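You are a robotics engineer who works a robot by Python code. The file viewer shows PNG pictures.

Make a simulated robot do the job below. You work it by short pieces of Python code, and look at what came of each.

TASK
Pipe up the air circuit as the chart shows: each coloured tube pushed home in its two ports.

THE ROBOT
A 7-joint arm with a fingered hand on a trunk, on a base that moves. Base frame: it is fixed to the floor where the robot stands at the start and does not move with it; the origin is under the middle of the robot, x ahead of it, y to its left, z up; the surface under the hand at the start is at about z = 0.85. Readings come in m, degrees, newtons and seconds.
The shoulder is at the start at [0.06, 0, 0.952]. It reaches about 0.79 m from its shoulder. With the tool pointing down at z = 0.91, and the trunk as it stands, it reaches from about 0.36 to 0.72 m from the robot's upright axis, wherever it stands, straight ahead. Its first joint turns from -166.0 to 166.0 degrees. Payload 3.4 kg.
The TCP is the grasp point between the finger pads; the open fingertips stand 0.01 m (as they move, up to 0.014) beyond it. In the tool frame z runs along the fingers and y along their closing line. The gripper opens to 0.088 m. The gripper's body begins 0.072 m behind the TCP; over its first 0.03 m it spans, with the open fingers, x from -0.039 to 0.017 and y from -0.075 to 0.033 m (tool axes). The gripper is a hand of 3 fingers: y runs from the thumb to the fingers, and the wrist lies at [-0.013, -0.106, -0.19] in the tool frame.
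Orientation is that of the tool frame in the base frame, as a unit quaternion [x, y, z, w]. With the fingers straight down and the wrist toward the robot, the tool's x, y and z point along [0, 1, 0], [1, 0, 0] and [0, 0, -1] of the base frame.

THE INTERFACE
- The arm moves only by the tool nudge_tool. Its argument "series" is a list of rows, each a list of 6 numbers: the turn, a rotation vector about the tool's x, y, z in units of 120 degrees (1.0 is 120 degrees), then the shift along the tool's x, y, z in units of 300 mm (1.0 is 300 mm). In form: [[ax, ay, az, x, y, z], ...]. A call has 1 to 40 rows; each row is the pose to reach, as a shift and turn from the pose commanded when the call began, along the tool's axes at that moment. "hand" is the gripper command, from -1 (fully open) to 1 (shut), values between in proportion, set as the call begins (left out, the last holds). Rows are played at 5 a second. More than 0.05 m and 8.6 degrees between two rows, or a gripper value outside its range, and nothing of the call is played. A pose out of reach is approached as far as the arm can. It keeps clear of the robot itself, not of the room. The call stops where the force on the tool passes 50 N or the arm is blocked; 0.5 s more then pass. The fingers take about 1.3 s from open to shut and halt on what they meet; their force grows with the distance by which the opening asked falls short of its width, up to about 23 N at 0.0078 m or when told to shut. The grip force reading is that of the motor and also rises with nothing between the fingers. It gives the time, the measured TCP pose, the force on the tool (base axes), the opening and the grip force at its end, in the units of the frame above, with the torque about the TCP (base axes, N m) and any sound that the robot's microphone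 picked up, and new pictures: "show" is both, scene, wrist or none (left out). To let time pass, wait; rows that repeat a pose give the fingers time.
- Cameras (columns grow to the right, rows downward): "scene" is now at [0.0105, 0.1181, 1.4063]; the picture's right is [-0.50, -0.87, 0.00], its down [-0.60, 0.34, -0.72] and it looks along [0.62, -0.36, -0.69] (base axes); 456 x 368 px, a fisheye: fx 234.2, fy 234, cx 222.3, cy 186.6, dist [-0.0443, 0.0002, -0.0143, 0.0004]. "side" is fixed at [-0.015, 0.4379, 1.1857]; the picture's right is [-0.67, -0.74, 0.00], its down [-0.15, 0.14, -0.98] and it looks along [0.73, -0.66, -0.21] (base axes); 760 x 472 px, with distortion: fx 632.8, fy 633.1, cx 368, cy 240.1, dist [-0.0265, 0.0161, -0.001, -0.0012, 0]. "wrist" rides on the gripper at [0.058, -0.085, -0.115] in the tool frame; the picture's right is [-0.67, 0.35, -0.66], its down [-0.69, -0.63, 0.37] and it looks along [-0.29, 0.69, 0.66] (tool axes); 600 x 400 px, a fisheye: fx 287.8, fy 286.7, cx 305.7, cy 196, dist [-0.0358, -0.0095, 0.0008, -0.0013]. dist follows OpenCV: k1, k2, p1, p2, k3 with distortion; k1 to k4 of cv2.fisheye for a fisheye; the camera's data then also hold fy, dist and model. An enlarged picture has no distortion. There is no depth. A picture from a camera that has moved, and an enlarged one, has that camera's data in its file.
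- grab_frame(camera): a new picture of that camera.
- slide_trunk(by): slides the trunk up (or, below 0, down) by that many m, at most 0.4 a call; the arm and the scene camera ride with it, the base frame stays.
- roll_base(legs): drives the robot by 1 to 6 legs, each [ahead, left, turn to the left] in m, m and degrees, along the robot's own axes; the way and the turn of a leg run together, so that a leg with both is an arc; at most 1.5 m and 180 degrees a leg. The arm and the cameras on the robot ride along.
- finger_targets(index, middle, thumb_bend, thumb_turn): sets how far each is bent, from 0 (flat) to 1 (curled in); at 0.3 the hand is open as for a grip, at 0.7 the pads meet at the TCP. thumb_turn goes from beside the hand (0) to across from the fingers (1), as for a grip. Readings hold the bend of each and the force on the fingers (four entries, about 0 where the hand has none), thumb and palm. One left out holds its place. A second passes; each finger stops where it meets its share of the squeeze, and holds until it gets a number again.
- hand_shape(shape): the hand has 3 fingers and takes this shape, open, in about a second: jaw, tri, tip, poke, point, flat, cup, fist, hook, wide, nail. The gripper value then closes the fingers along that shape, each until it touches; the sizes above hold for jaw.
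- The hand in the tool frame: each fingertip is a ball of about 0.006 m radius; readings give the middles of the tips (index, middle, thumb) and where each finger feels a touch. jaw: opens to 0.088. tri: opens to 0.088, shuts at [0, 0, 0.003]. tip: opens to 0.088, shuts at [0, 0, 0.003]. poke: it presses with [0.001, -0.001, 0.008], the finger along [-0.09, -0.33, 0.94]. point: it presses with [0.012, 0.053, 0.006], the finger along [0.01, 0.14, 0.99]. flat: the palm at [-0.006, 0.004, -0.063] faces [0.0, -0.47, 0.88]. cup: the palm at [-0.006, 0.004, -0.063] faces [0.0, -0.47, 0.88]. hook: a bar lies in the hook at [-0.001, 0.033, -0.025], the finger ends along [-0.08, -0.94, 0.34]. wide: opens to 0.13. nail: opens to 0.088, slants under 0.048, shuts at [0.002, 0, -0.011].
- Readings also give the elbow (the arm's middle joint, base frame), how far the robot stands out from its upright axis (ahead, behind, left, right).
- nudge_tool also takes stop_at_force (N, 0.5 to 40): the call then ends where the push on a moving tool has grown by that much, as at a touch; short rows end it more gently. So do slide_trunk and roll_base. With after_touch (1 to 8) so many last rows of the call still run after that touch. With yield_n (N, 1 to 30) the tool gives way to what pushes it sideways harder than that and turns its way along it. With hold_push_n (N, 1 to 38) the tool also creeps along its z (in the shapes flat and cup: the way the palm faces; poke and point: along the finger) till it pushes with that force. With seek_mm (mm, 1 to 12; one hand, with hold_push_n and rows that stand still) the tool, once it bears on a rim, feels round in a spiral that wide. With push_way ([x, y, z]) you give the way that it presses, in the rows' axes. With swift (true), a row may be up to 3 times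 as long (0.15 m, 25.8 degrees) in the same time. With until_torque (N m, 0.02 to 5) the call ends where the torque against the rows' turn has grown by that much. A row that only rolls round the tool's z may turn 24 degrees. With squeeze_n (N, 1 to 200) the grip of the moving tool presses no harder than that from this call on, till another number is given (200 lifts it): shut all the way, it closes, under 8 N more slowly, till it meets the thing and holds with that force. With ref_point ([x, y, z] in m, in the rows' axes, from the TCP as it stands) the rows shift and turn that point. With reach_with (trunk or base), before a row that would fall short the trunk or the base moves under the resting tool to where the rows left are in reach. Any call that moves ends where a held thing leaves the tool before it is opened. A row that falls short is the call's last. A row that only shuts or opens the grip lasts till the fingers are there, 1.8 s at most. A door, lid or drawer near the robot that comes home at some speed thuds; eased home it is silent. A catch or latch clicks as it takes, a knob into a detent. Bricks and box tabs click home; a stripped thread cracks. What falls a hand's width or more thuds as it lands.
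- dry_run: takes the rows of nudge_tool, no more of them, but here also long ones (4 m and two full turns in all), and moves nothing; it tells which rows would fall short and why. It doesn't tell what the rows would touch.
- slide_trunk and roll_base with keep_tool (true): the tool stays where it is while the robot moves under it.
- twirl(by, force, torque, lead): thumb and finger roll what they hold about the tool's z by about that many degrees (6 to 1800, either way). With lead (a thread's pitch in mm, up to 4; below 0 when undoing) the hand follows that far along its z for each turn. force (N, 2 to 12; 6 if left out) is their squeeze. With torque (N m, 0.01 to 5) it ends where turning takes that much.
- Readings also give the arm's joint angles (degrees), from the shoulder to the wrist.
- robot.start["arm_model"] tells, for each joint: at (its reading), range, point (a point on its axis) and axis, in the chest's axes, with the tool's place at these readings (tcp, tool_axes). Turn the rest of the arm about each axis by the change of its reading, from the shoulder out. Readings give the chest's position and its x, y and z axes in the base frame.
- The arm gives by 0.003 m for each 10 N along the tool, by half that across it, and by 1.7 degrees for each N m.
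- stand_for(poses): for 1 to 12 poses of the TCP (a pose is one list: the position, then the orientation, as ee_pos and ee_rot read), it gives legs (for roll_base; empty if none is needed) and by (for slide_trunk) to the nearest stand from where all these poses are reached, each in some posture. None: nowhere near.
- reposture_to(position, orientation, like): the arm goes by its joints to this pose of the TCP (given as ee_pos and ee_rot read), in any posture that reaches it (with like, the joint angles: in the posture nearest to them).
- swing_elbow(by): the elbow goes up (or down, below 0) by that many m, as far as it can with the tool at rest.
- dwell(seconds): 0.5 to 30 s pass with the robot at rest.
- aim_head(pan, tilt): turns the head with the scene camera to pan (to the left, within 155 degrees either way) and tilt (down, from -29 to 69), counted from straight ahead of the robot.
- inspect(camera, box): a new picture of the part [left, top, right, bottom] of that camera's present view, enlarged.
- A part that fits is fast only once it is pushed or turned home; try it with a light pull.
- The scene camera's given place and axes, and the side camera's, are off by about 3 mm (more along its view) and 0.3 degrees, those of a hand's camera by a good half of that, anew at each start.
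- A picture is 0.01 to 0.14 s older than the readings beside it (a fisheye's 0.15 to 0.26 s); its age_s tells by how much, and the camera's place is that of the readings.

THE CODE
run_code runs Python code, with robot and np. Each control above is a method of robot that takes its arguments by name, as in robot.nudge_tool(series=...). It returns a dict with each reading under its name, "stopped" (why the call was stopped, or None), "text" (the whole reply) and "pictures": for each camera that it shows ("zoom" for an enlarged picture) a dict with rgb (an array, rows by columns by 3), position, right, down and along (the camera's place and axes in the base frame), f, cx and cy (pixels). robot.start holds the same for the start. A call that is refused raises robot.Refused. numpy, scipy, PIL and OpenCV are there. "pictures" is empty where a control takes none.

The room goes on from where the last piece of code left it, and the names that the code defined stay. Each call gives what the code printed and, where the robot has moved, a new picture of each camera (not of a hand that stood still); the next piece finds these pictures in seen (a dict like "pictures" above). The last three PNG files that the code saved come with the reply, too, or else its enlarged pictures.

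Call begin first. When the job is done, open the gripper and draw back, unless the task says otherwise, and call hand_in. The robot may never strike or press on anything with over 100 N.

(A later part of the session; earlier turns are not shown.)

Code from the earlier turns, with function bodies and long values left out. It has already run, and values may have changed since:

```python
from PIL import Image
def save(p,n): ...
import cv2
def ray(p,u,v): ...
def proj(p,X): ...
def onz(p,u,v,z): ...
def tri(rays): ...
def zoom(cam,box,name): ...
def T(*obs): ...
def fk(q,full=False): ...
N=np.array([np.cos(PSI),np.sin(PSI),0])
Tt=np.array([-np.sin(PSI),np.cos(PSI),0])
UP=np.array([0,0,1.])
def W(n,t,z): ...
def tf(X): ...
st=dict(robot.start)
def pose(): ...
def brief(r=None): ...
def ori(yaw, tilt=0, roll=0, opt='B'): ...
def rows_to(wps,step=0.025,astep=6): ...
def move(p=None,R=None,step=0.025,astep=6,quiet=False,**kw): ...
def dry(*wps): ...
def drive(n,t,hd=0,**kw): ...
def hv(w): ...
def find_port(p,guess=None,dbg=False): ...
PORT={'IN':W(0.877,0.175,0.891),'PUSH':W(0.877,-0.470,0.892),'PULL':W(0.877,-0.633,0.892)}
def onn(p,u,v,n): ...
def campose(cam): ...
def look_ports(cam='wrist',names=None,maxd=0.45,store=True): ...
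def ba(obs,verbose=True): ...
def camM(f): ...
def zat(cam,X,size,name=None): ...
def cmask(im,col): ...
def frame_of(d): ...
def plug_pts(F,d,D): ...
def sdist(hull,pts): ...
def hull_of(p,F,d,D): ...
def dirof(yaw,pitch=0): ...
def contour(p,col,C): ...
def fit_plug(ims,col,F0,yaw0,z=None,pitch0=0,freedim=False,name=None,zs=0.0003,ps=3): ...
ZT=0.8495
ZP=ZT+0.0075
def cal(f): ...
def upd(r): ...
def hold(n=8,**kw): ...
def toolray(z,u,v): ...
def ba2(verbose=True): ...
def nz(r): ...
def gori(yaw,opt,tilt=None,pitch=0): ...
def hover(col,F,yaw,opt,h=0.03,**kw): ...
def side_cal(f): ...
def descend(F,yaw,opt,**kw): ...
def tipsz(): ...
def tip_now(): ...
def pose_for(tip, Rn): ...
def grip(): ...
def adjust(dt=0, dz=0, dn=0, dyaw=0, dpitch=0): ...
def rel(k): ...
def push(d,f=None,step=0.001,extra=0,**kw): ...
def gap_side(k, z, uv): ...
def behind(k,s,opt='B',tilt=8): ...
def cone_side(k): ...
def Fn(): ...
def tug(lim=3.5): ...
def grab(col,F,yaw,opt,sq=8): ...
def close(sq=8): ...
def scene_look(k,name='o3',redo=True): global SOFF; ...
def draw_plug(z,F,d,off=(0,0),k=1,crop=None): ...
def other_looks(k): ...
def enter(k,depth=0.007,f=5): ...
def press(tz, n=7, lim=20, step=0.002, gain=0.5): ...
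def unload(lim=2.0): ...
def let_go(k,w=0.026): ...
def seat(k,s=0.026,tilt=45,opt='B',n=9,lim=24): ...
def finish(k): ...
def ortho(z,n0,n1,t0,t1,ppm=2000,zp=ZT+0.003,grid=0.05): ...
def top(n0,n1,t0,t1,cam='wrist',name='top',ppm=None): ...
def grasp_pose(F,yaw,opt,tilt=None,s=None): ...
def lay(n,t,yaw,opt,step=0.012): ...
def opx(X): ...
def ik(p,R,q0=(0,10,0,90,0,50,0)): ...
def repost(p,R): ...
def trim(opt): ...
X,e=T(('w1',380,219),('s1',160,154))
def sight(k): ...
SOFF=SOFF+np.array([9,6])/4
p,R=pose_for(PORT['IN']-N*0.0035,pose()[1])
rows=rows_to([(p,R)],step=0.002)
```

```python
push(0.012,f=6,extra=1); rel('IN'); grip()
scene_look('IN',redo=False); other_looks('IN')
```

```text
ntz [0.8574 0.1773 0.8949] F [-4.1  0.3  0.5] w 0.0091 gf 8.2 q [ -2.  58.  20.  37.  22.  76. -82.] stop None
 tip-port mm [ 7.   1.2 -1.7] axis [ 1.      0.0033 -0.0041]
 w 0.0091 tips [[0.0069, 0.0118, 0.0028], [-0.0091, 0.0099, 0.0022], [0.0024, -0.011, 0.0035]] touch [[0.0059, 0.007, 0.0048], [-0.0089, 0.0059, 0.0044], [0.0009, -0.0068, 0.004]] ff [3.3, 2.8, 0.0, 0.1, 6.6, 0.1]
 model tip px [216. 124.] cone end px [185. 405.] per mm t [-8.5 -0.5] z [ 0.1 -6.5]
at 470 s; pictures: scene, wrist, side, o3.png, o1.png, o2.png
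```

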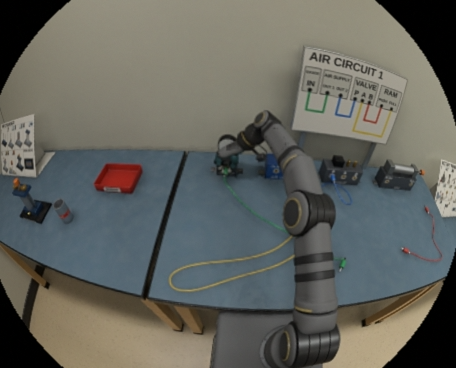

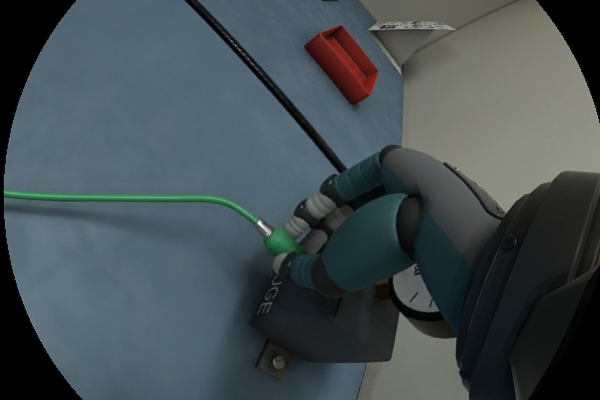

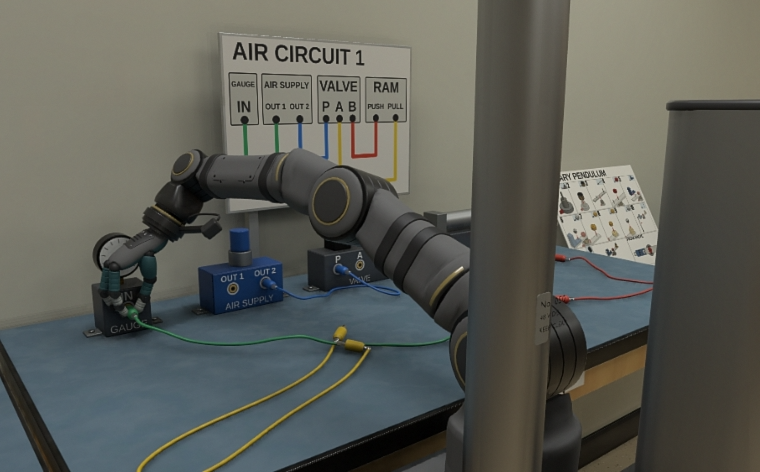

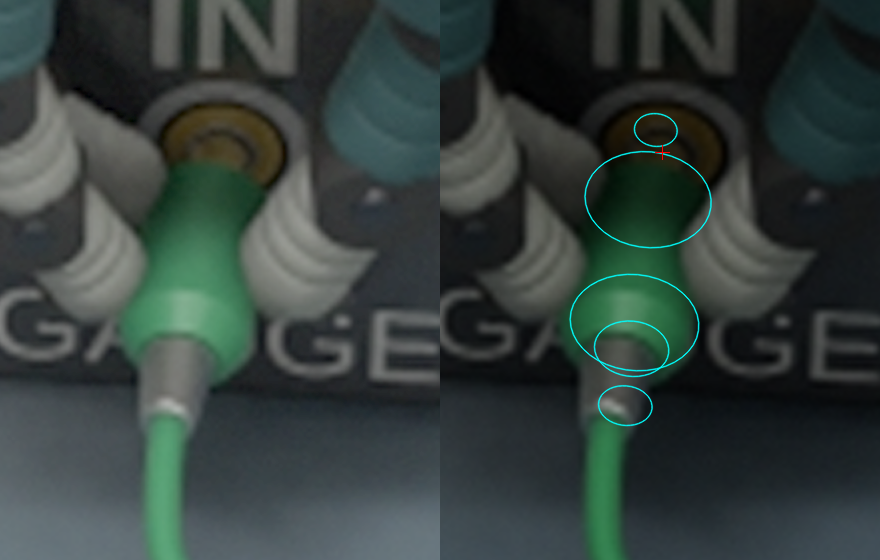

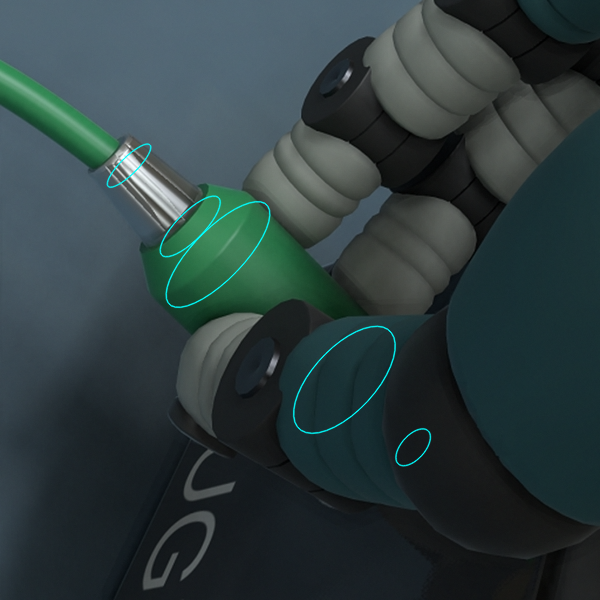

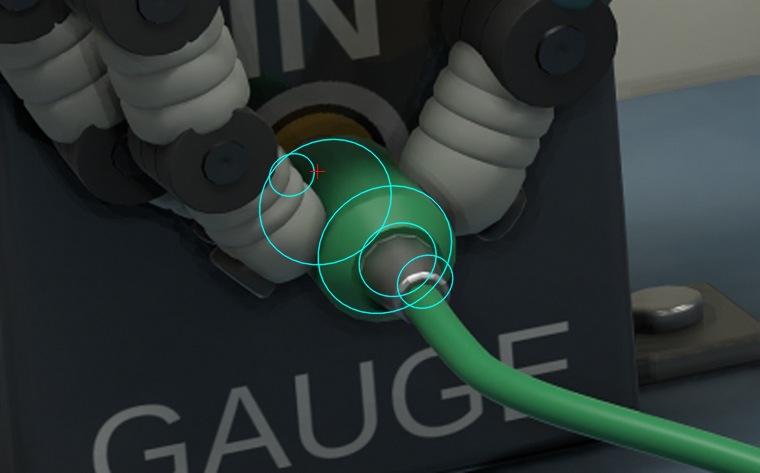

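```python
push(-Tt*0.0012+UP*0.0004,extra=2,hand=1,squeeze_n=14)
for i in range(3):
    push(0.002,extra=1)
    if Fn()<-8.5: break
grip(); scene_look('IN',redo=False); other_looks('IN')
```

```text
ntz [0.8587 0.1776 0.8952] F [-3.3  0.2  0. ] w 0.0103 gf 14.0 q [ -2.  58.  20.  37.  22.  76. -82.] stop None
ntz [0.858  0.1751 0.8968] F [-3.7 -0.2  0. ] w 0.0103 gf 14.1 q [ -3.  58.  20.  36.  22.  76. -82.] stop None
ntz [0.8603 0.177  0.8955] F [-6.7 -1.   0.9] w 0.0102 gf 13.9 q [ -3.  59.  20.  34.  22.  77. -82.] stop None
ntz [0.8621 0.1764 0.8992] F [-6.5 -1.4  4.8] w 0.009 gf 4.9 q [ -4.  61.  20.  31.  21.  78. -81.] stop None
 w 0.009 tips [[0.0065, 0.0083, 0.0033], [-0.0094, 0.0093, 0.0018], [0.0, -0.0103, 0.002]] touch [[0.0064, 0.0065, 0.0047], [-0.0148, 0.0239, -0.0074], [-0.0009, -0.0053, 0.0051]] ff [3.7, 4.6, 0.1, 0.0, 6.0, 0.0]
 model tip px [227.  69.] cone end px [196. 348.] per mm t [-8.5 -0.5] z [ 0.1 -6.6]
at 474 s; pictures: scene, wrist, side, o3.png, o1.png, o2.png
```

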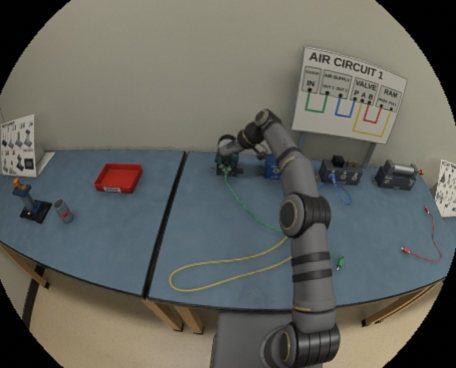

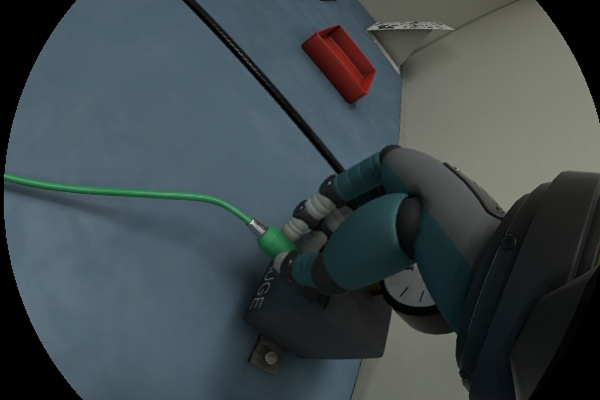

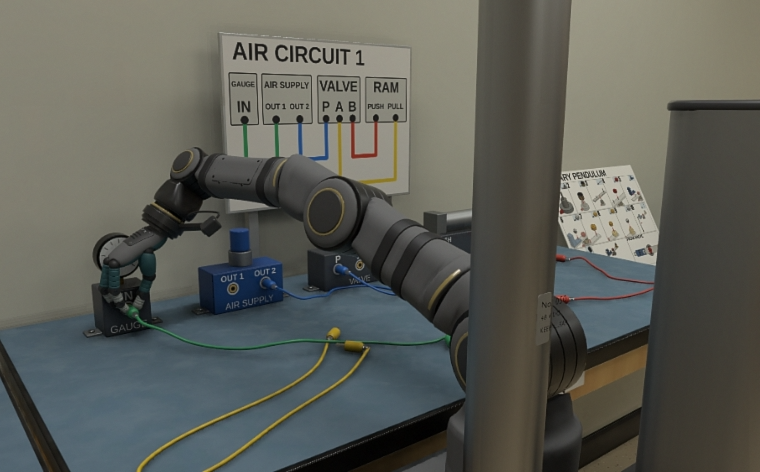

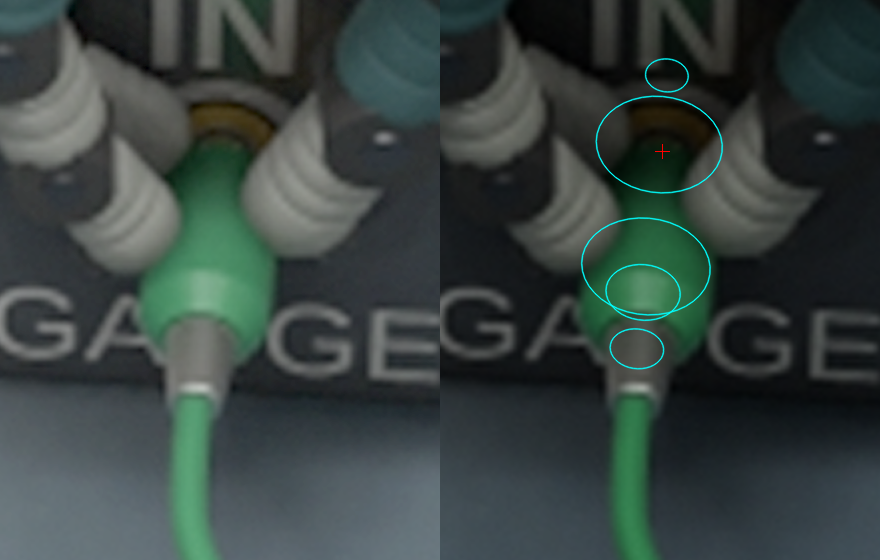

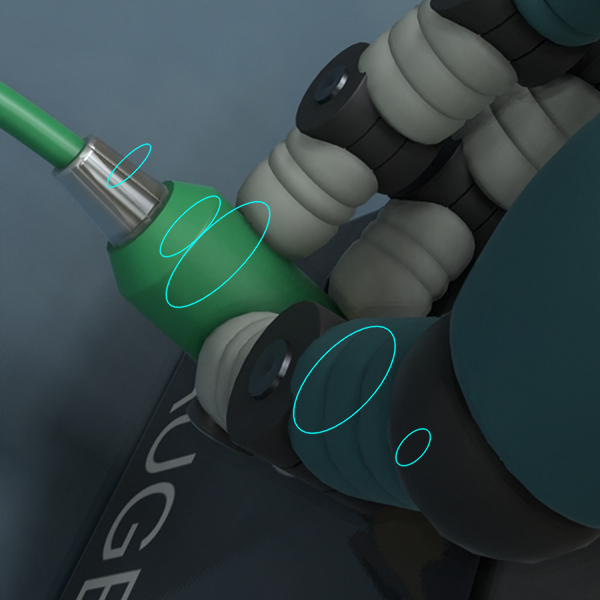

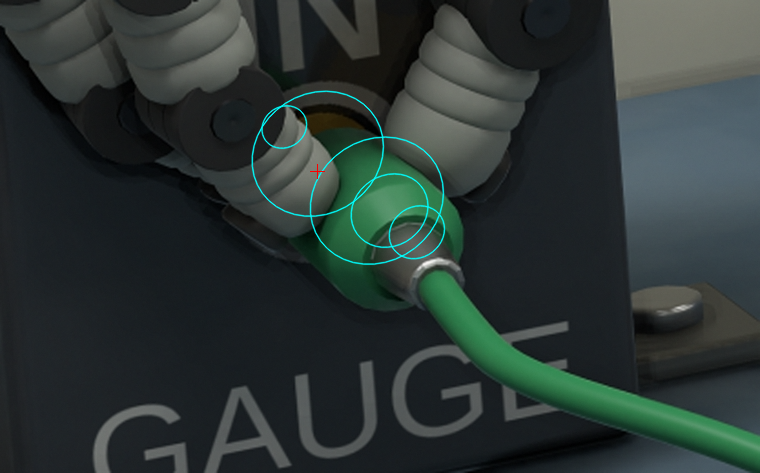

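```python
hold(5,hand=hv(0.026))
p,R=pose(); move(p-N*0.008+UP*0.008,None,step=0.005,quiet=True); p,R=pose(); move(p+UP*0.02-N*0.02,None,step=0.01)
def to_seat(k,opt='B',tilt=45,w=0.026):
    upd(robot.hand_shape(shape='tri')); hold(3,hand=hv(w))
    p,R=behind(k,0.027,opt=opt,tilt=tilt); print(dry((p+UP*0.03,R),(p,R),(p+N*0.01,R)))
    move(p+UP*0.035-N*0.01,R)
    zat('side',PORT[k]-N*0.02,0.09,'g2'); zat('wrist',PORT[k]-N*0.025,0.07,'g1')
to_seat('IN')
```

```text
ntz [0.8626 0.1773 0.8984] F [-2.1  0.9 -0.3] w 0.0265 gf 0.1 q [ -3.  60.  20.  33.  21.  78. -82.] stop None
 tips [[0.0058, 0.0186, 0.0034], [-0.009, 0.0208, 0.0028], [-0.0014, -0.0183, 0.0028]] touch [None, [-0.0149, 0.0335, -0.0067], None] ff [0.0, 2.0, 0.0, 0.0, 0.0, 0.1]
ntz [0.8377 0.1747 0.9241] F [0.5 0.6 0. ] w 0.0252 gf 0.1 q [  0.  48.  22.  48.  23.  73. -82.] stop None
ntz [0.8375 0.1748 0.9243] F [-0.   0.4  0.1] w 0.0266 gf 0.0 q [  0.  49.  22.  48.  23.  74. -82.] stop None
 tips [[0.0071, 0.0191, 0.0032], [-0.007, 0.0187, 0.0037], [-0.0002, -0.0199, 0.0024]] touch None ff [0.0, 0.1, 0.0, 0.1, 0.0, 0.0]
every row is in reach
fingertips at the last pose, as now bent (base frame): [[0.868, 0.123, 0.884], [0.878, 0.123, 0.893], [0.869, 0.084, 0.889]]
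ntz [0.8373 0.1791 0.9268] F [-0.1 -0.   1.6] w 0.027 gf 0.2 q [  21.   25.   43.   99.   42.   19. -130.] stop None
at 484 s; pictures: scene, wrist, side, g2.png, g1.png
```

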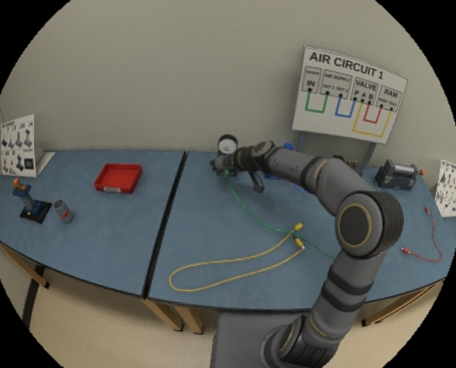

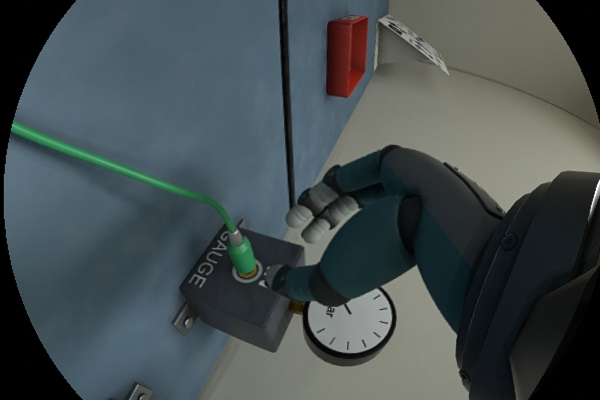

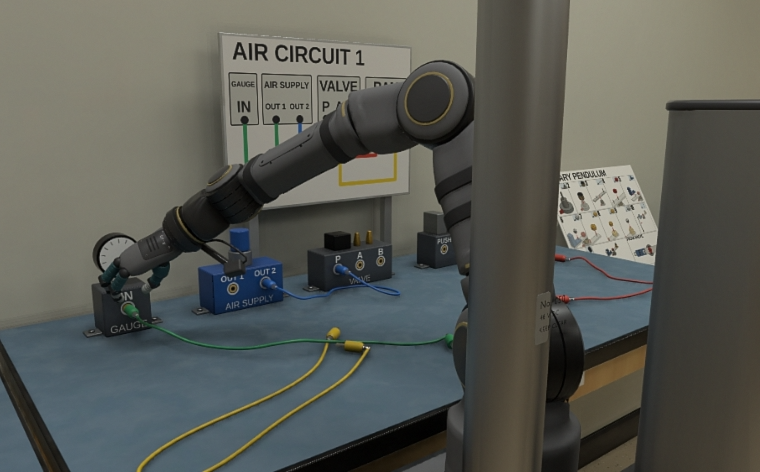

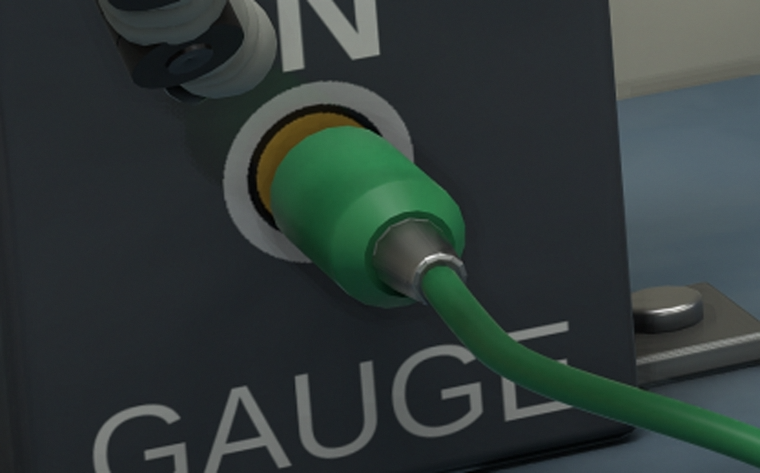

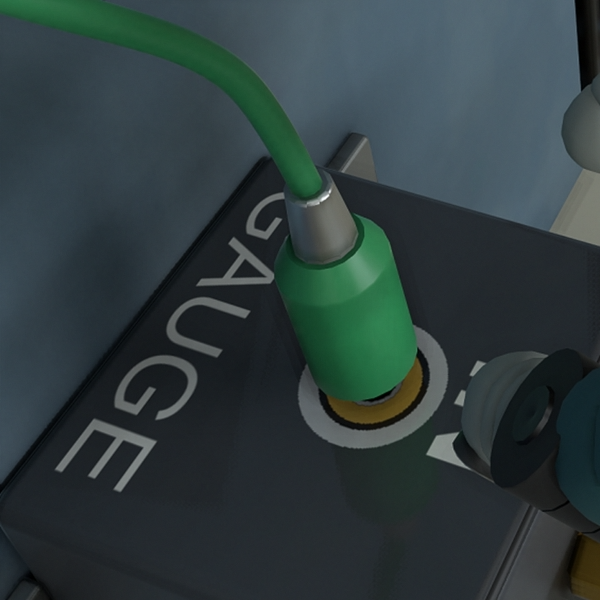

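```python
ok=seat('IN',s=0.027)
if ok: finish('IN')
else: zat('side',PORT['IN']-N*0.02,0.09,'g2'); zat('wrist',PORT['IN']-N*0.025,0.07,'g1');
```

```text
ntz [0.8497 0.1763 0.8909] F [ 0.3  0.9 -0.2] w 0.027 gf 0.1 q [  21.   31.   44.   99.   42.   14. -134.] stop None
ntz [0.8477 0.1769 0.8917] F [-1.2  1.   0.1] w 0.0088 gf 15.1 q [  22.   31.   45.   99.   42.   14. -134.] stop None
 tips [[0.0071, 0.007, 0.0035], [-0.0076, 0.0097, 0.003], [-0.0002, -0.011, 0.0019]] touch [[0.005, 0.0043, 0.0024], [-0.006, 0.0058, 0.0054], [0.0005, -0.008, 0.0021]] ff [6.7, 8.3, 0.1, 0.1, 13.1, 0.1]
ntz [0.8476 0.1772 0.8916] F [-6.1  2.   0.1] w 0.0083 gf 21.5 q [  22.   31.   45.   99.   42.   14. -134.] stop None
ntz [0.848  0.1776 0.8915] F [-10.6  -0.7  -0.2] w 0.0084 gf 22.2 q [  22.   32.   44.   98.   42.   15. -134.] stop None
ntz [0.8484 0.1768 0.8921] F [-12.2   0.5   0.1] w 0.0084 gf 22.0 q [  21.   32.   44.   98.   42.   15. -134.] stop None
ntz [0.8491 0.1796 0.8923] F [-16.1  -0.5   0.9] w 0.0082 gf 22.3 q [  21.   32.   44.   98.   41.   15. -133.] stop None
ntz [0.851  0.1784 0.891 ] F [-17.3  -1.7   0.7] w 0.0073 gf 22.1 q [  20.   32.   43.   97.   41.   15. -133.] stop None
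>> heard: snap
ntz [0.8552 0.1765 0.8923] F [-11.8  -0.    1.6] w 0.0068 gf 22.0 q [  20.   32.   43.   96.   41.   15. -133.] stop None
 w 0.0068 tips [[0.0075, 0.0062, 0.0027], [-0.0045, 0.01, 0.0028], [0.0002, -0.0112, 0.002]] touch [[0.0061, 0.0039, 0.0023], [-0.0045, 0.0065, 0.0038], [0.0007, -0.0067, 0.0015]] ff [13.7, 16.1, 0.0, 0.0, 20.5, 0.0]
snap True
ntz [0.855  0.1766 0.8922] F [-15.7  -0.    1.8] w 0.0075 gf 22.0 q [  20.   32.   43.   96.   41.   16. -133.] stop None
ntz [0.8545 0.177  0.8918] F [-6.   0.9  2.7] w 0.0075 gf 22.0 q [  21.   32.   43.   97.   41.   15. -133.] stop None
ntz [0.8533 0.1755 0.8913] F [-1.   2.4  2.5] w 0.0075 gf 22.3 q [  22.   32.   44.   98.   41.   15. -134.] stop None
ntz [0.8531 0.1753 0.8911] F [0.3 2.8 3.5] w 0.0075 gf 22.0 q [  22.   32.   44.   98.   41.   15. -134.] stop None
ntz [0.8529 0.1753 0.8912] F [1.3 2.1 0.1] w 0.0075 gf 22.2 q [  22.   32.   44.   98.   41.   15. -134.] stop None
ntz [0.851  0.1756 0.8922] F [ 2.3 -0.1  2.9] w 0.005 gf 22.0 q [  22.   32.   45.   98.   42.   14. -134.] stop None
ntz [0.8501 0.1748 0.8915] F [4.1 1.6 2.1] w 0.0047 gf 22.2 q [  23.   32.   45.   99.   42.   14. -134.] stop None
pull held 4.1
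ntz [0.8502 0.1746 0.8912] F [-0.6 -1.  -0.3] w 0.027 gf 0.0 q [  23.   32.   45.   99.   42.   14. -134.] stop None
 tips [[0.0067, 0.0192, 0.0031], [-0.0076, 0.0191, 0.0028], [0.0001, -0.0205, 0.0032]] touch None ff [0.0, 0.0, 0.0, 0.1, 0.1, 0.1]
ntz [0.8301 0.1748 0.9399] F [-0.6  0.  -0.6] w 0.027 gf 0.0 q [  23.   22.   45.  100.   42.   20. -127.] stop None
at 507 s; pictures: scene, wrist, side, g2.png, g1.png
```

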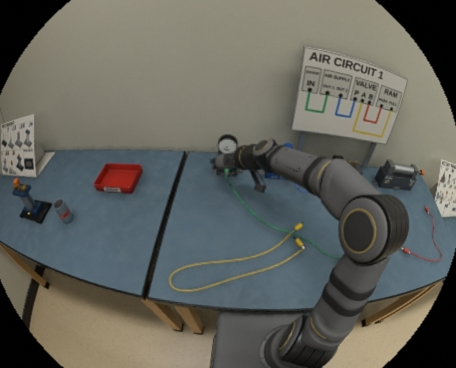

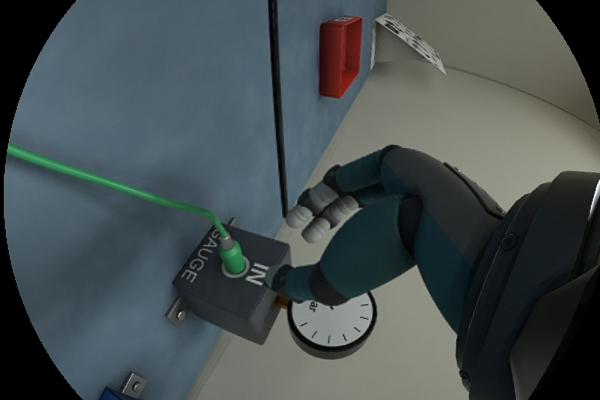

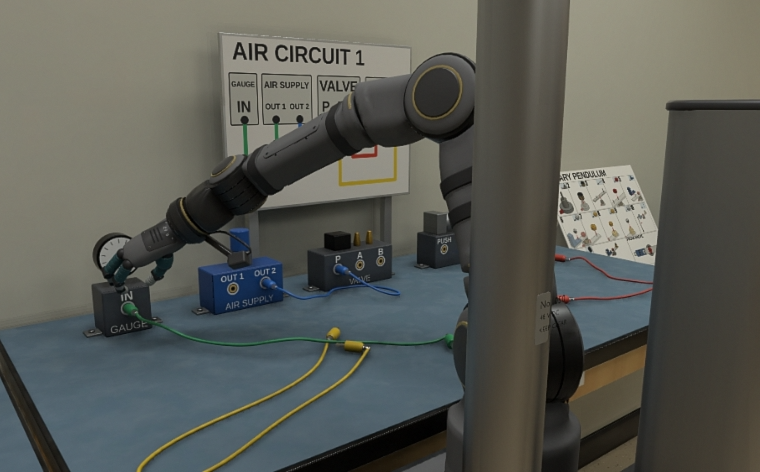

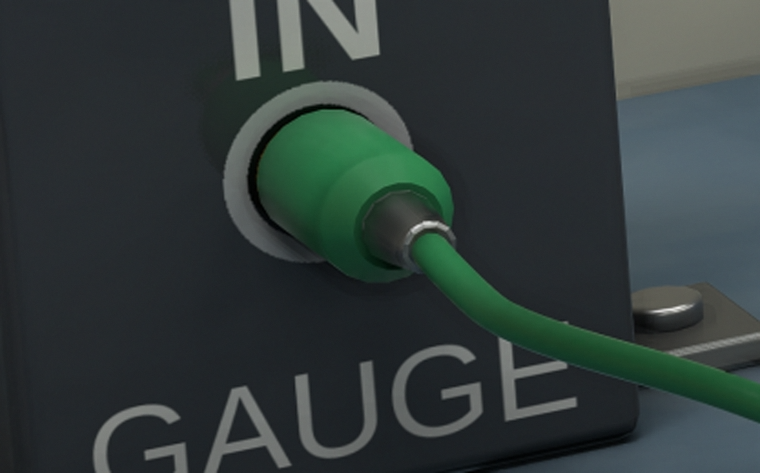

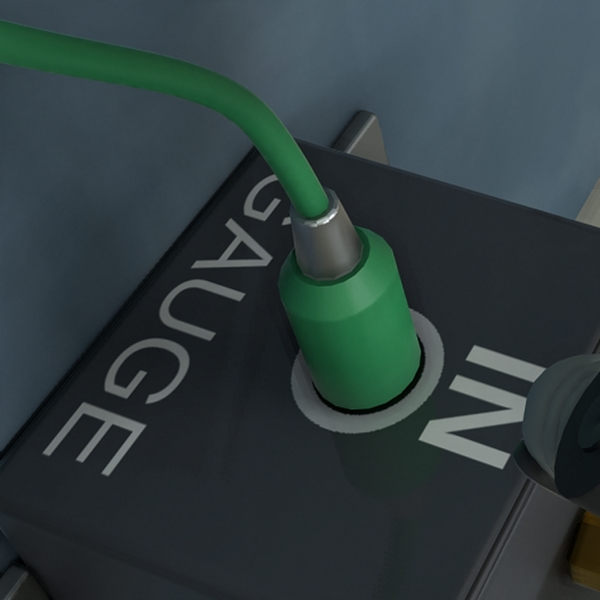

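```python
move(W(0.76,0.10,0.98),ori(-50,10)); upd(robot.hand_shape(shape='jaw'))
move(W(0.72,-0.02,0.98),ori(-90,0),hand=hv(0.029))
drive(0.15,-0.04); drive(0.13,-0.16); brief()
upd(robot.aim_head(pan=-5,tilt=45))
move(W(0.64,-0.12,0.98),ori(-90,-10))
zoom('side',[290,300,490,400],'g2'); top(0.48,0.76,-0.30,0.0); 
```

```text
ntz [0.7602 0.0998 0.9795] F [ 1.1  0.1 -0.8] w 0.027 gf 0.0 q [  8.   3.  21. 101.  12.  40. -38.] stop None
ntz [ 0.721  -0.0213  0.9811] F [-0.4 -0.   0.4] w 0.0313 gf 0.1 q [ 17. -11.  14. 115.   7.  38.  -7.] stop None
base [ 0.1481 -0.0391] -5.2 None
base [ 0.127  -0.1619] -5.4 None
ntz [ 0.5937 -0.1562  0.9794] F [-0.9 -0.3 -0.8] w 0.0314 gf 0.1 q [ 17. -11.  14. 115.   7.  38.  -7.] stop None
ntz [ 0.6402 -0.1197  0.9806] F [-0.3  0.5  0.3] w 0.0314 gf 0.2 q [ 16.   0.  15. 104.  14.  39.  -5.] stop None
at 518 s; pictures: scene, wrist, side, g2.png, top.png
```

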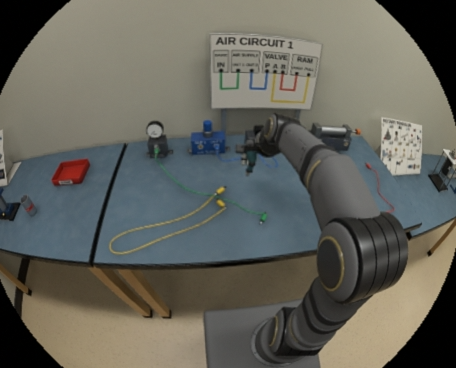

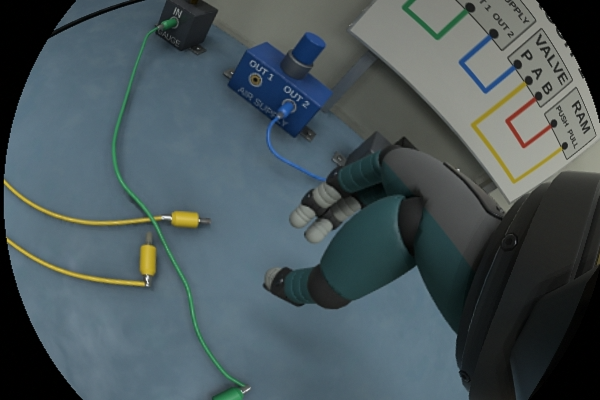

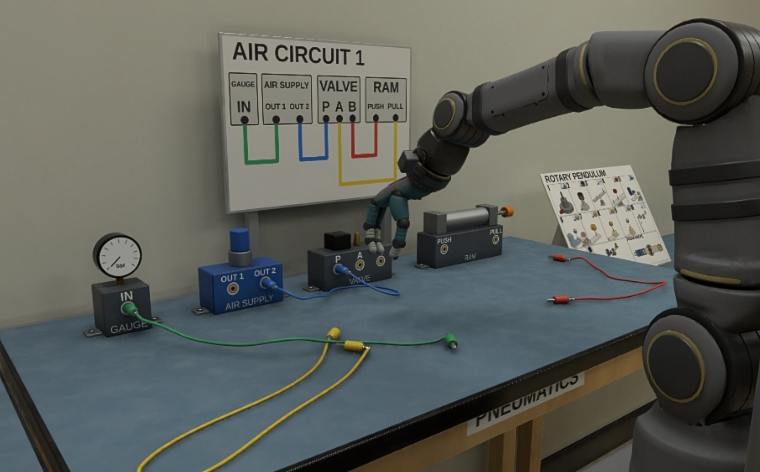

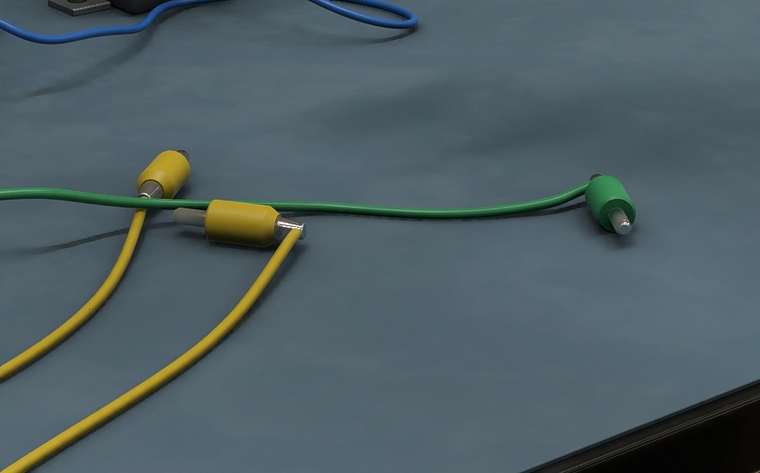

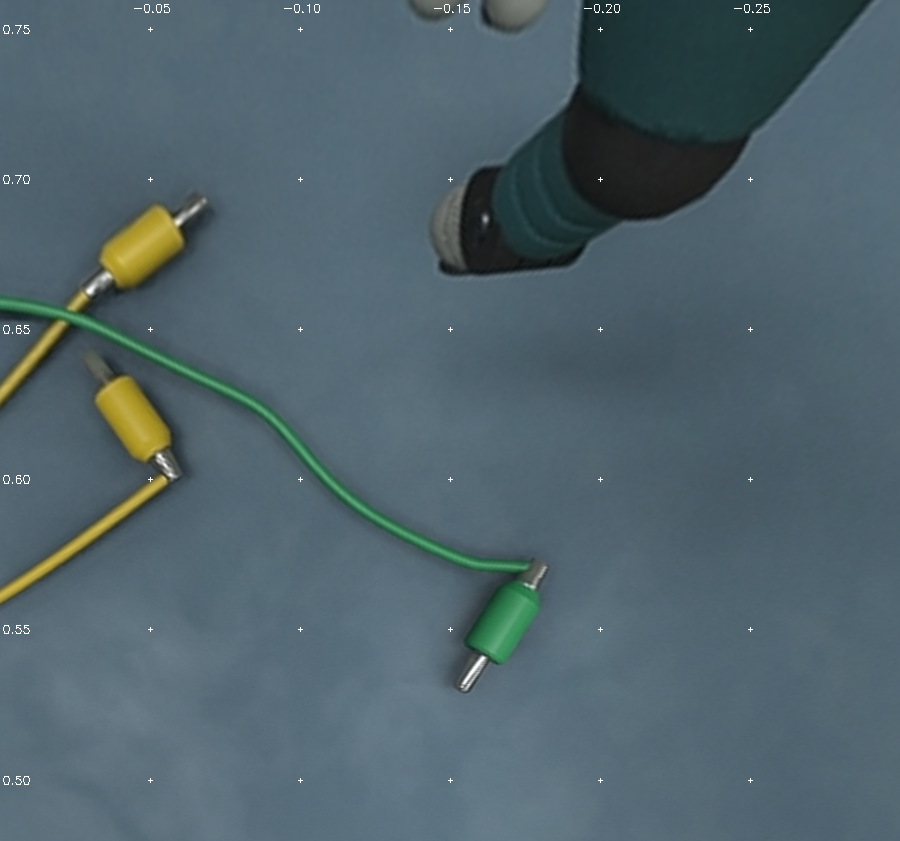

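```python
F,yaw=W(0.541,-0.160,ZP),-211
p,R=grasp_pose(F,yaw,'B'); print(dry((p+UP*0.09,ori(-150,0)),(p+UP*0.07,R),(p,R)))
move(p+UP*0.09,ori(-150,0),hand=hv(0.024)); move(p+UP*0.07,R)
F,yaw=hover('green',F,yaw,'B')
def plan_view(F,yaw,opt,w=0.024,half=0.045):
    c=tf(F-dirof(yaw)*0.012); z=zat('wrist',F-dirof(yaw)*0.012,half*2.6)
    im=ortho(z,c[0]-half,c[0]+half,c[1]-half,c[1]+half,ppm=7000,zp=ZT+0.005,grid=0.01)
    def opx(X): v=tf(X); return int((c[1]+half-v[1])*7000),int((c[0]+half-v[0])*7000)
    p,R=grasp_pose(F,yaw,opt)
    for f in st['fingertips']: cv2.circle(im,opx(p+R@np.array(f)),44,(0,255,255),1)
    Image.fromarray(im).save('top.png')
plan_view(F,yaw,'B')
```

```text
every row is in reach
fingertips at the last pose, as now bent (base frame): [[0.527, -0.234, 0.858], [0.516, -0.226, 0.859], [0.548, -0.198, 0.857]]
ntz [ 0.5507 -0.1683  0.9511] F [-0.9  0.   0. ] w 0.0228 gf 0.0 q [ 20.  -8.  33. 117. -35.  62.  88.] stop None
ntz [ 0.554  -0.1677  0.9299] F [ 0.1  0.1 -0.5] w 0.0228 gf 0.1 q [ 13.  26.  33.  85. -35. 109. 140.] stop None
ntz [ 0.5474 -0.1627  0.8901] F [-0.5 -0.3 -0.1] w 0.0228 gf 0.0 q [ 12.  27.  32.  91. -34. 102. 144.] stop None
F [ 0.5388 -0.1604  0.857 ] yaw -212.1 pitch -0.0 cost 1.9
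at 524 s; pictures: scene, wrist, side, hv.png, top.png
```

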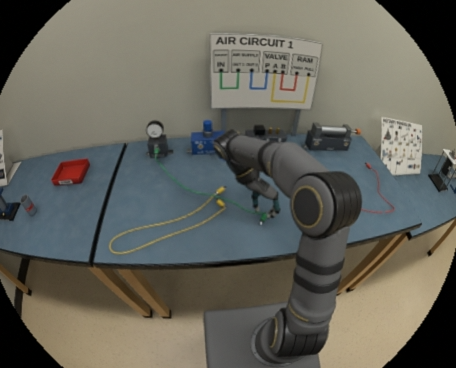

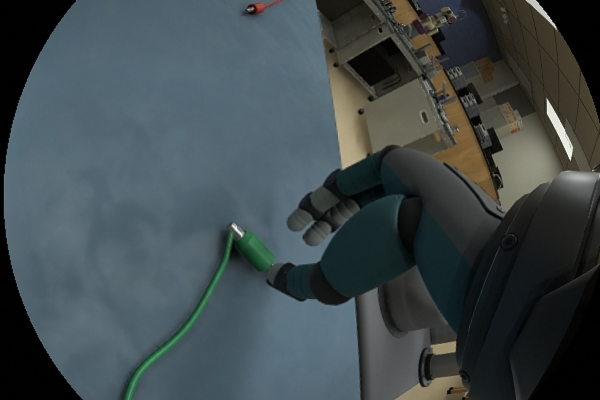

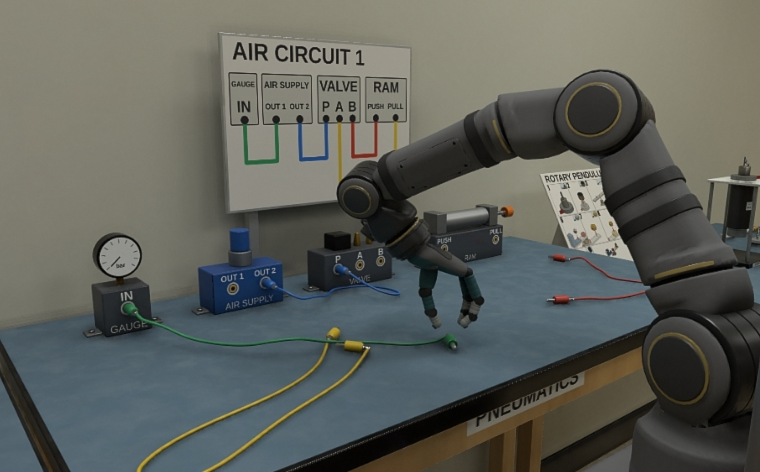

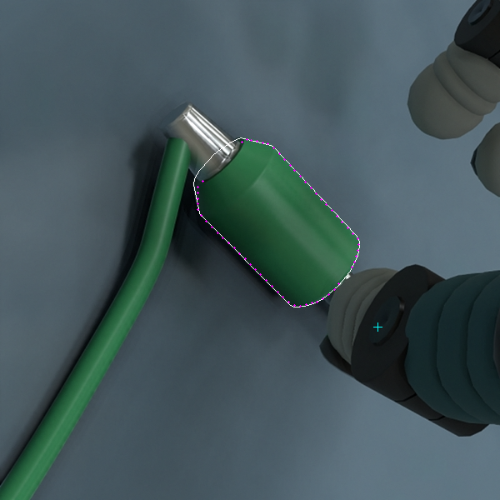

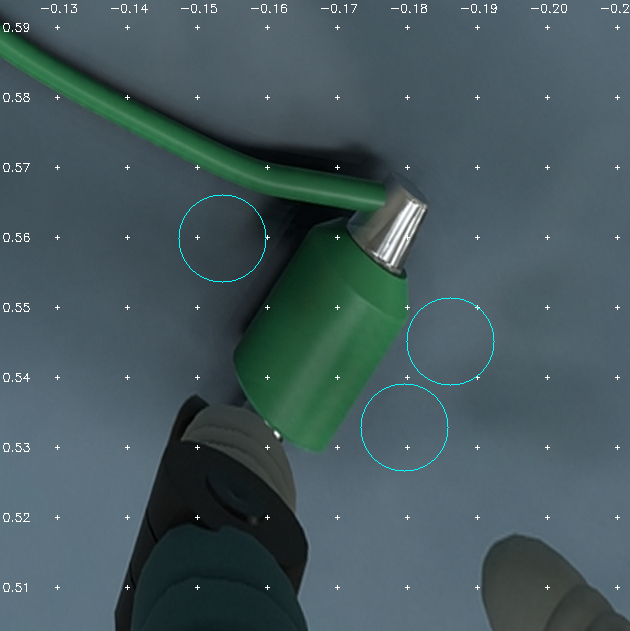

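```python
Ft=grab('green',F,yaw,'B'); tipsz()
```

```text
ntz [ 0.5504 -0.1691  0.8613] F [-1.1 -0.4  3.1] w 0.0221 gf 0.1 q [ 12.  30.  30.  92. -34.  99. 146.] stop stopped in row 12: the force on the tool changed by as much as was asked; the commanded pose now lies on the row's line, as far along as the tool got
 tips [[0.0054, 0.0178, 0.0038], [-0.0087, 0.0189, 0.0028], [0.0001, -0.0187, 0.0032]] touch [None, None, [0.0035, -0.0211, 0.0101]] ff [0.0, 0.0, 0.0, 0.0, 2.6, 0.0]
F [ 0.5379 -0.1631  0.857 ] yaw -212.5 pitch -0.0 cost 8.2 
 F in tool [-0.0132  0.0013  0.0057] yaw -212.5354051363716
 tip heights mm [np.float64(8.3), np.float64(10.8), np.float64(7.7)]
at 528 s; pictures: scene, wrist, side, g0.png
```

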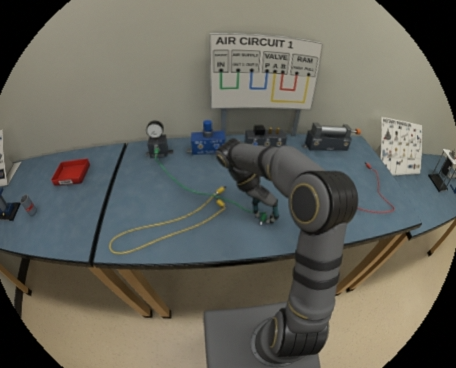

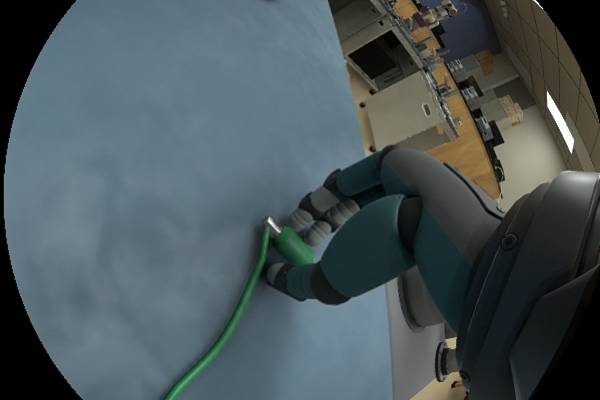

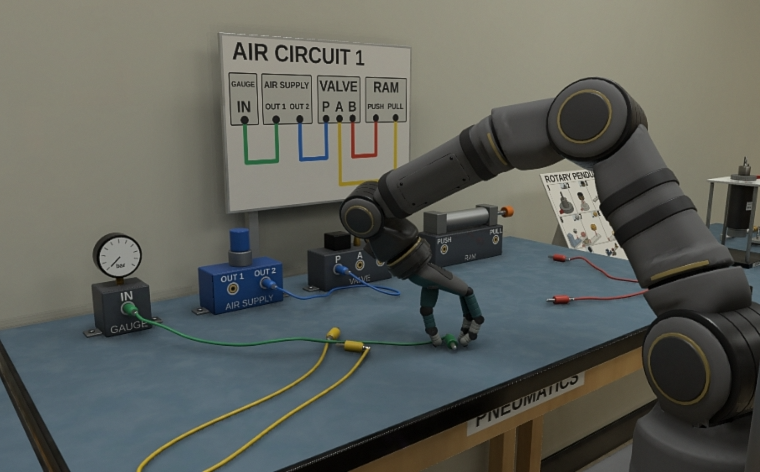

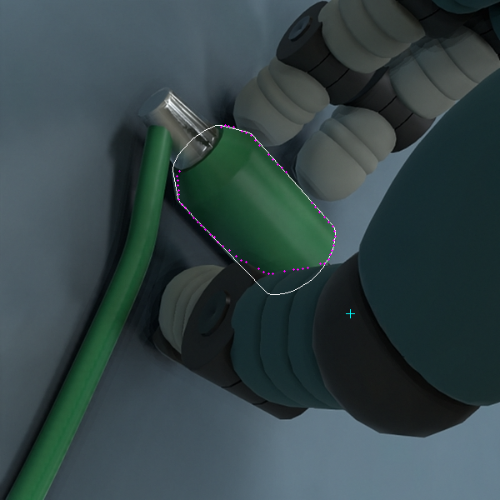

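```python
close()
p,R=pose(); move(p+UP*0.025,None,step=0.008); grip()
move(W(0.58,-0.12,0.95),gori(-120,'B'),step=0.015,astep=7)
move(W(0.60,0.0,1.03),gori(-60,'B'),step=0.015,astep=7); grip()
drive(0.258,-0.11); brief()
move(W(0.76,0.05,0.93),gori(0,'B'),step=0.015,astep=7); grip()
```

```text
ntz [ 0.5503 -0.1691  0.8609] F [0.  0.9 3.9] w 0.0085 gf 7.9 q [ 12.  30.  30.  92. -34.  98. 146.] stop None
 tips [[0.0061, 0.0103, 0.0046], [-0.0094, 0.0108, 0.0031], [-0.0011, -0.0112, 0.003]] touch [[0.0066, 0.0056, 0.0037], [-0.0103, 0.0064, 0.0041], [0.0005, -0.0106, 0.0046]] ff [5.8, 2.2, 0.0, 0.0, 11.4, 0.1]
 G [-0.0132 -0.0004  0.0057] [-0.9948 -0.0054  0.1014]
ntz [ 0.5504 -0.1676  0.885 ] F [ 0.6 -0.3 -0.2] w 0.0083 gf 7.5 q [ 12.  28.  30.  90. -34. 102. 144.] stop None
 w 0.0083 tips [[0.0061, 0.0103, 0.0046], [-0.0094, 0.0108, 0.0031], [-0.0011, -0.0112, 0.003]] touch [[0.0062, 0.0054, 0.0025], [-0.0102, 0.0063, 0.0037], [0.0002, -0.0082, 0.0026]] ff [5.9, 2.1, 0.0, 0.0, 8.2, 0.0]
ntz [ 0.5784 -0.1204  0.952 ] F [-0.2  0.1 -0.5] w 0.0083 gf 7.8 q [ 16.  -7.  34. 116. -38.  51.  66.] stop None
ntz [0.6008 0.     1.0287] F [-0.1  0.3  0.5] w 0.0083 gf 8.3 q [ -0.  -5.  18. 101.   6.  44. -16.] stop None
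 w 0.0083 tips [[0.0061, 0.0103, 0.0046], [-0.0094, 0.0108, 0.0031], [-0.0011, -0.0112, 0.003]] touch [[0.0062, 0.0055, 0.0031], [-0.0094, 0.0069, 0.0042], [-0.0004, -0.0083, 0.0034]] ff [5.9, 2.1, 0.1, 0.0, 8.1, 0.0]
base [ 0.2627 -0.1076] -5.2 None
ntz [0.7337 0.0518 1.0288] F [ 0.7  0.1 -0.8] w 0.0083 gf 8.4 q [  0.  -5.  18. 101.   6.  44. -16.] stop None
ntz [0.7605 0.0491 0.931 ] F [-1.4 -0.   0. ] w 0.0082 gf 7.6 q [  6.  22.  15.  87.  37.  65. -98.] stop None
 w 0.0082 tips [[0.0041, 0.0092, 0.0032], [-0.0082, 0.0108, 0.0023], [-0.0002, -0.0122, 0.0032]] touch [[0.0033, 0.0062, 0.0039], [-0.0081, 0.0061, 0.0039], [0.0, -0.0079, 0.0031]] ff [6.5, 1.8, 0.0, 0.0, 8.3, 0.0]
at 542 s; pictures: scene, wrist, side
```

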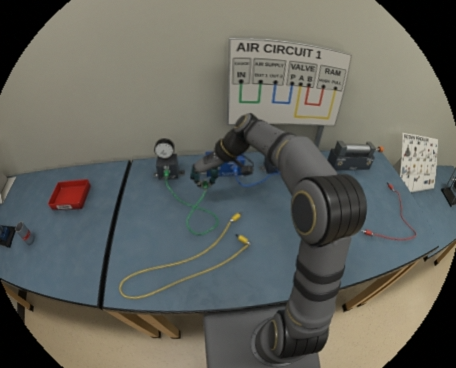

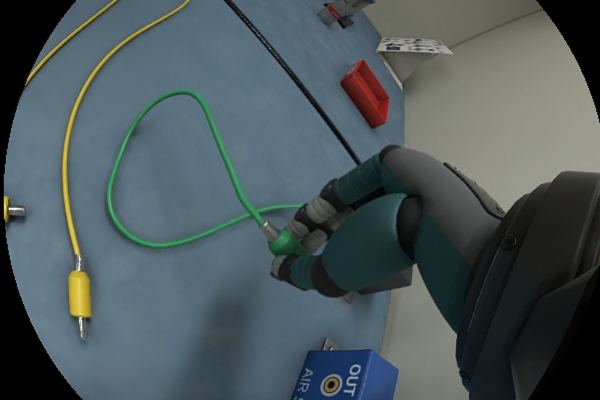

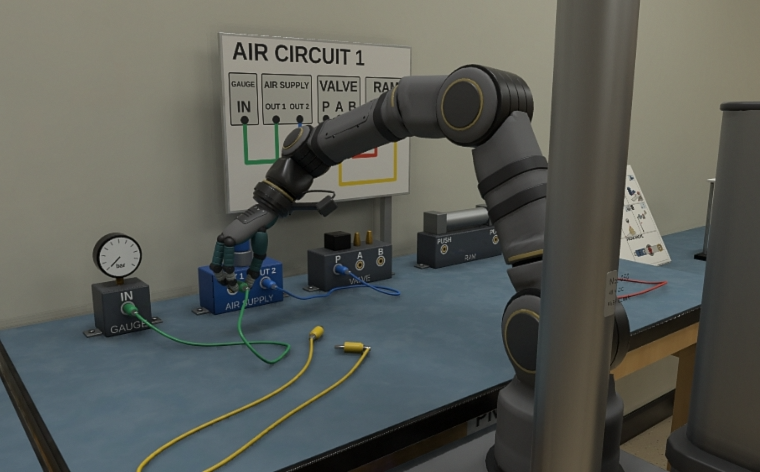

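```python
move(W(0.80,0.03,0.915),gori(0,'B'),step=0.015); sight('OUT1')
p,R=pose_for(PORT['OUT1']-N*0.006,gori(0,'B')); print(dry((p+N*0.018,R)))
move(p,R,step=0.010); grip(); rel('OUT1')
scene_look('OUT1'); other_looks('OUT1')
```

```text
ntz [0.799  0.0295 0.9151] F [-0.1  0.1  0.4] w 0.0092 gf 8.4 q [   6.   31.   14.   76.   35.   68. -100.] stop None
 sight OUT1 [-0.  -1.   0.3]
every row is in reach
fingertips at the last pose, as now bent (base frame): [[0.858, -0.057, 0.889], [0.87, -0.056, 0.891], [0.862, -0.08, 0.89]]
ntz [0.8462 0.009  0.8929] F [-0.5 -0.7  1.4] w 0.0076 gf 7.6 q [  6.  44.  12.  59.  32.  73. -99.] stop None
 w 0.0076 tips [[0.0043, 0.0096, 0.0045], [-0.0097, 0.011, 0.0035], [-0.0001, -0.0139, 0.0033]] touch [[0.0049, 0.006, 0.0029], [-0.0097, 0.0058, 0.0037], [0.0003, -0.0091, 0.0031]] ff [6.1, 2.0, 0.1, 0.0, 8.1, 0.0]
 tip-port mm [-4.5  2.4 -0.7] axis [ 1.     -0.0019  0.0046]
 model tip px [204. 183.] cone end px [236. 476.] per mm t [-8.7  0.5] z [-0.2 -6.6]
at 546 s; pictures: scene, wrist, side, o3.png, o1.png, o2.png
```

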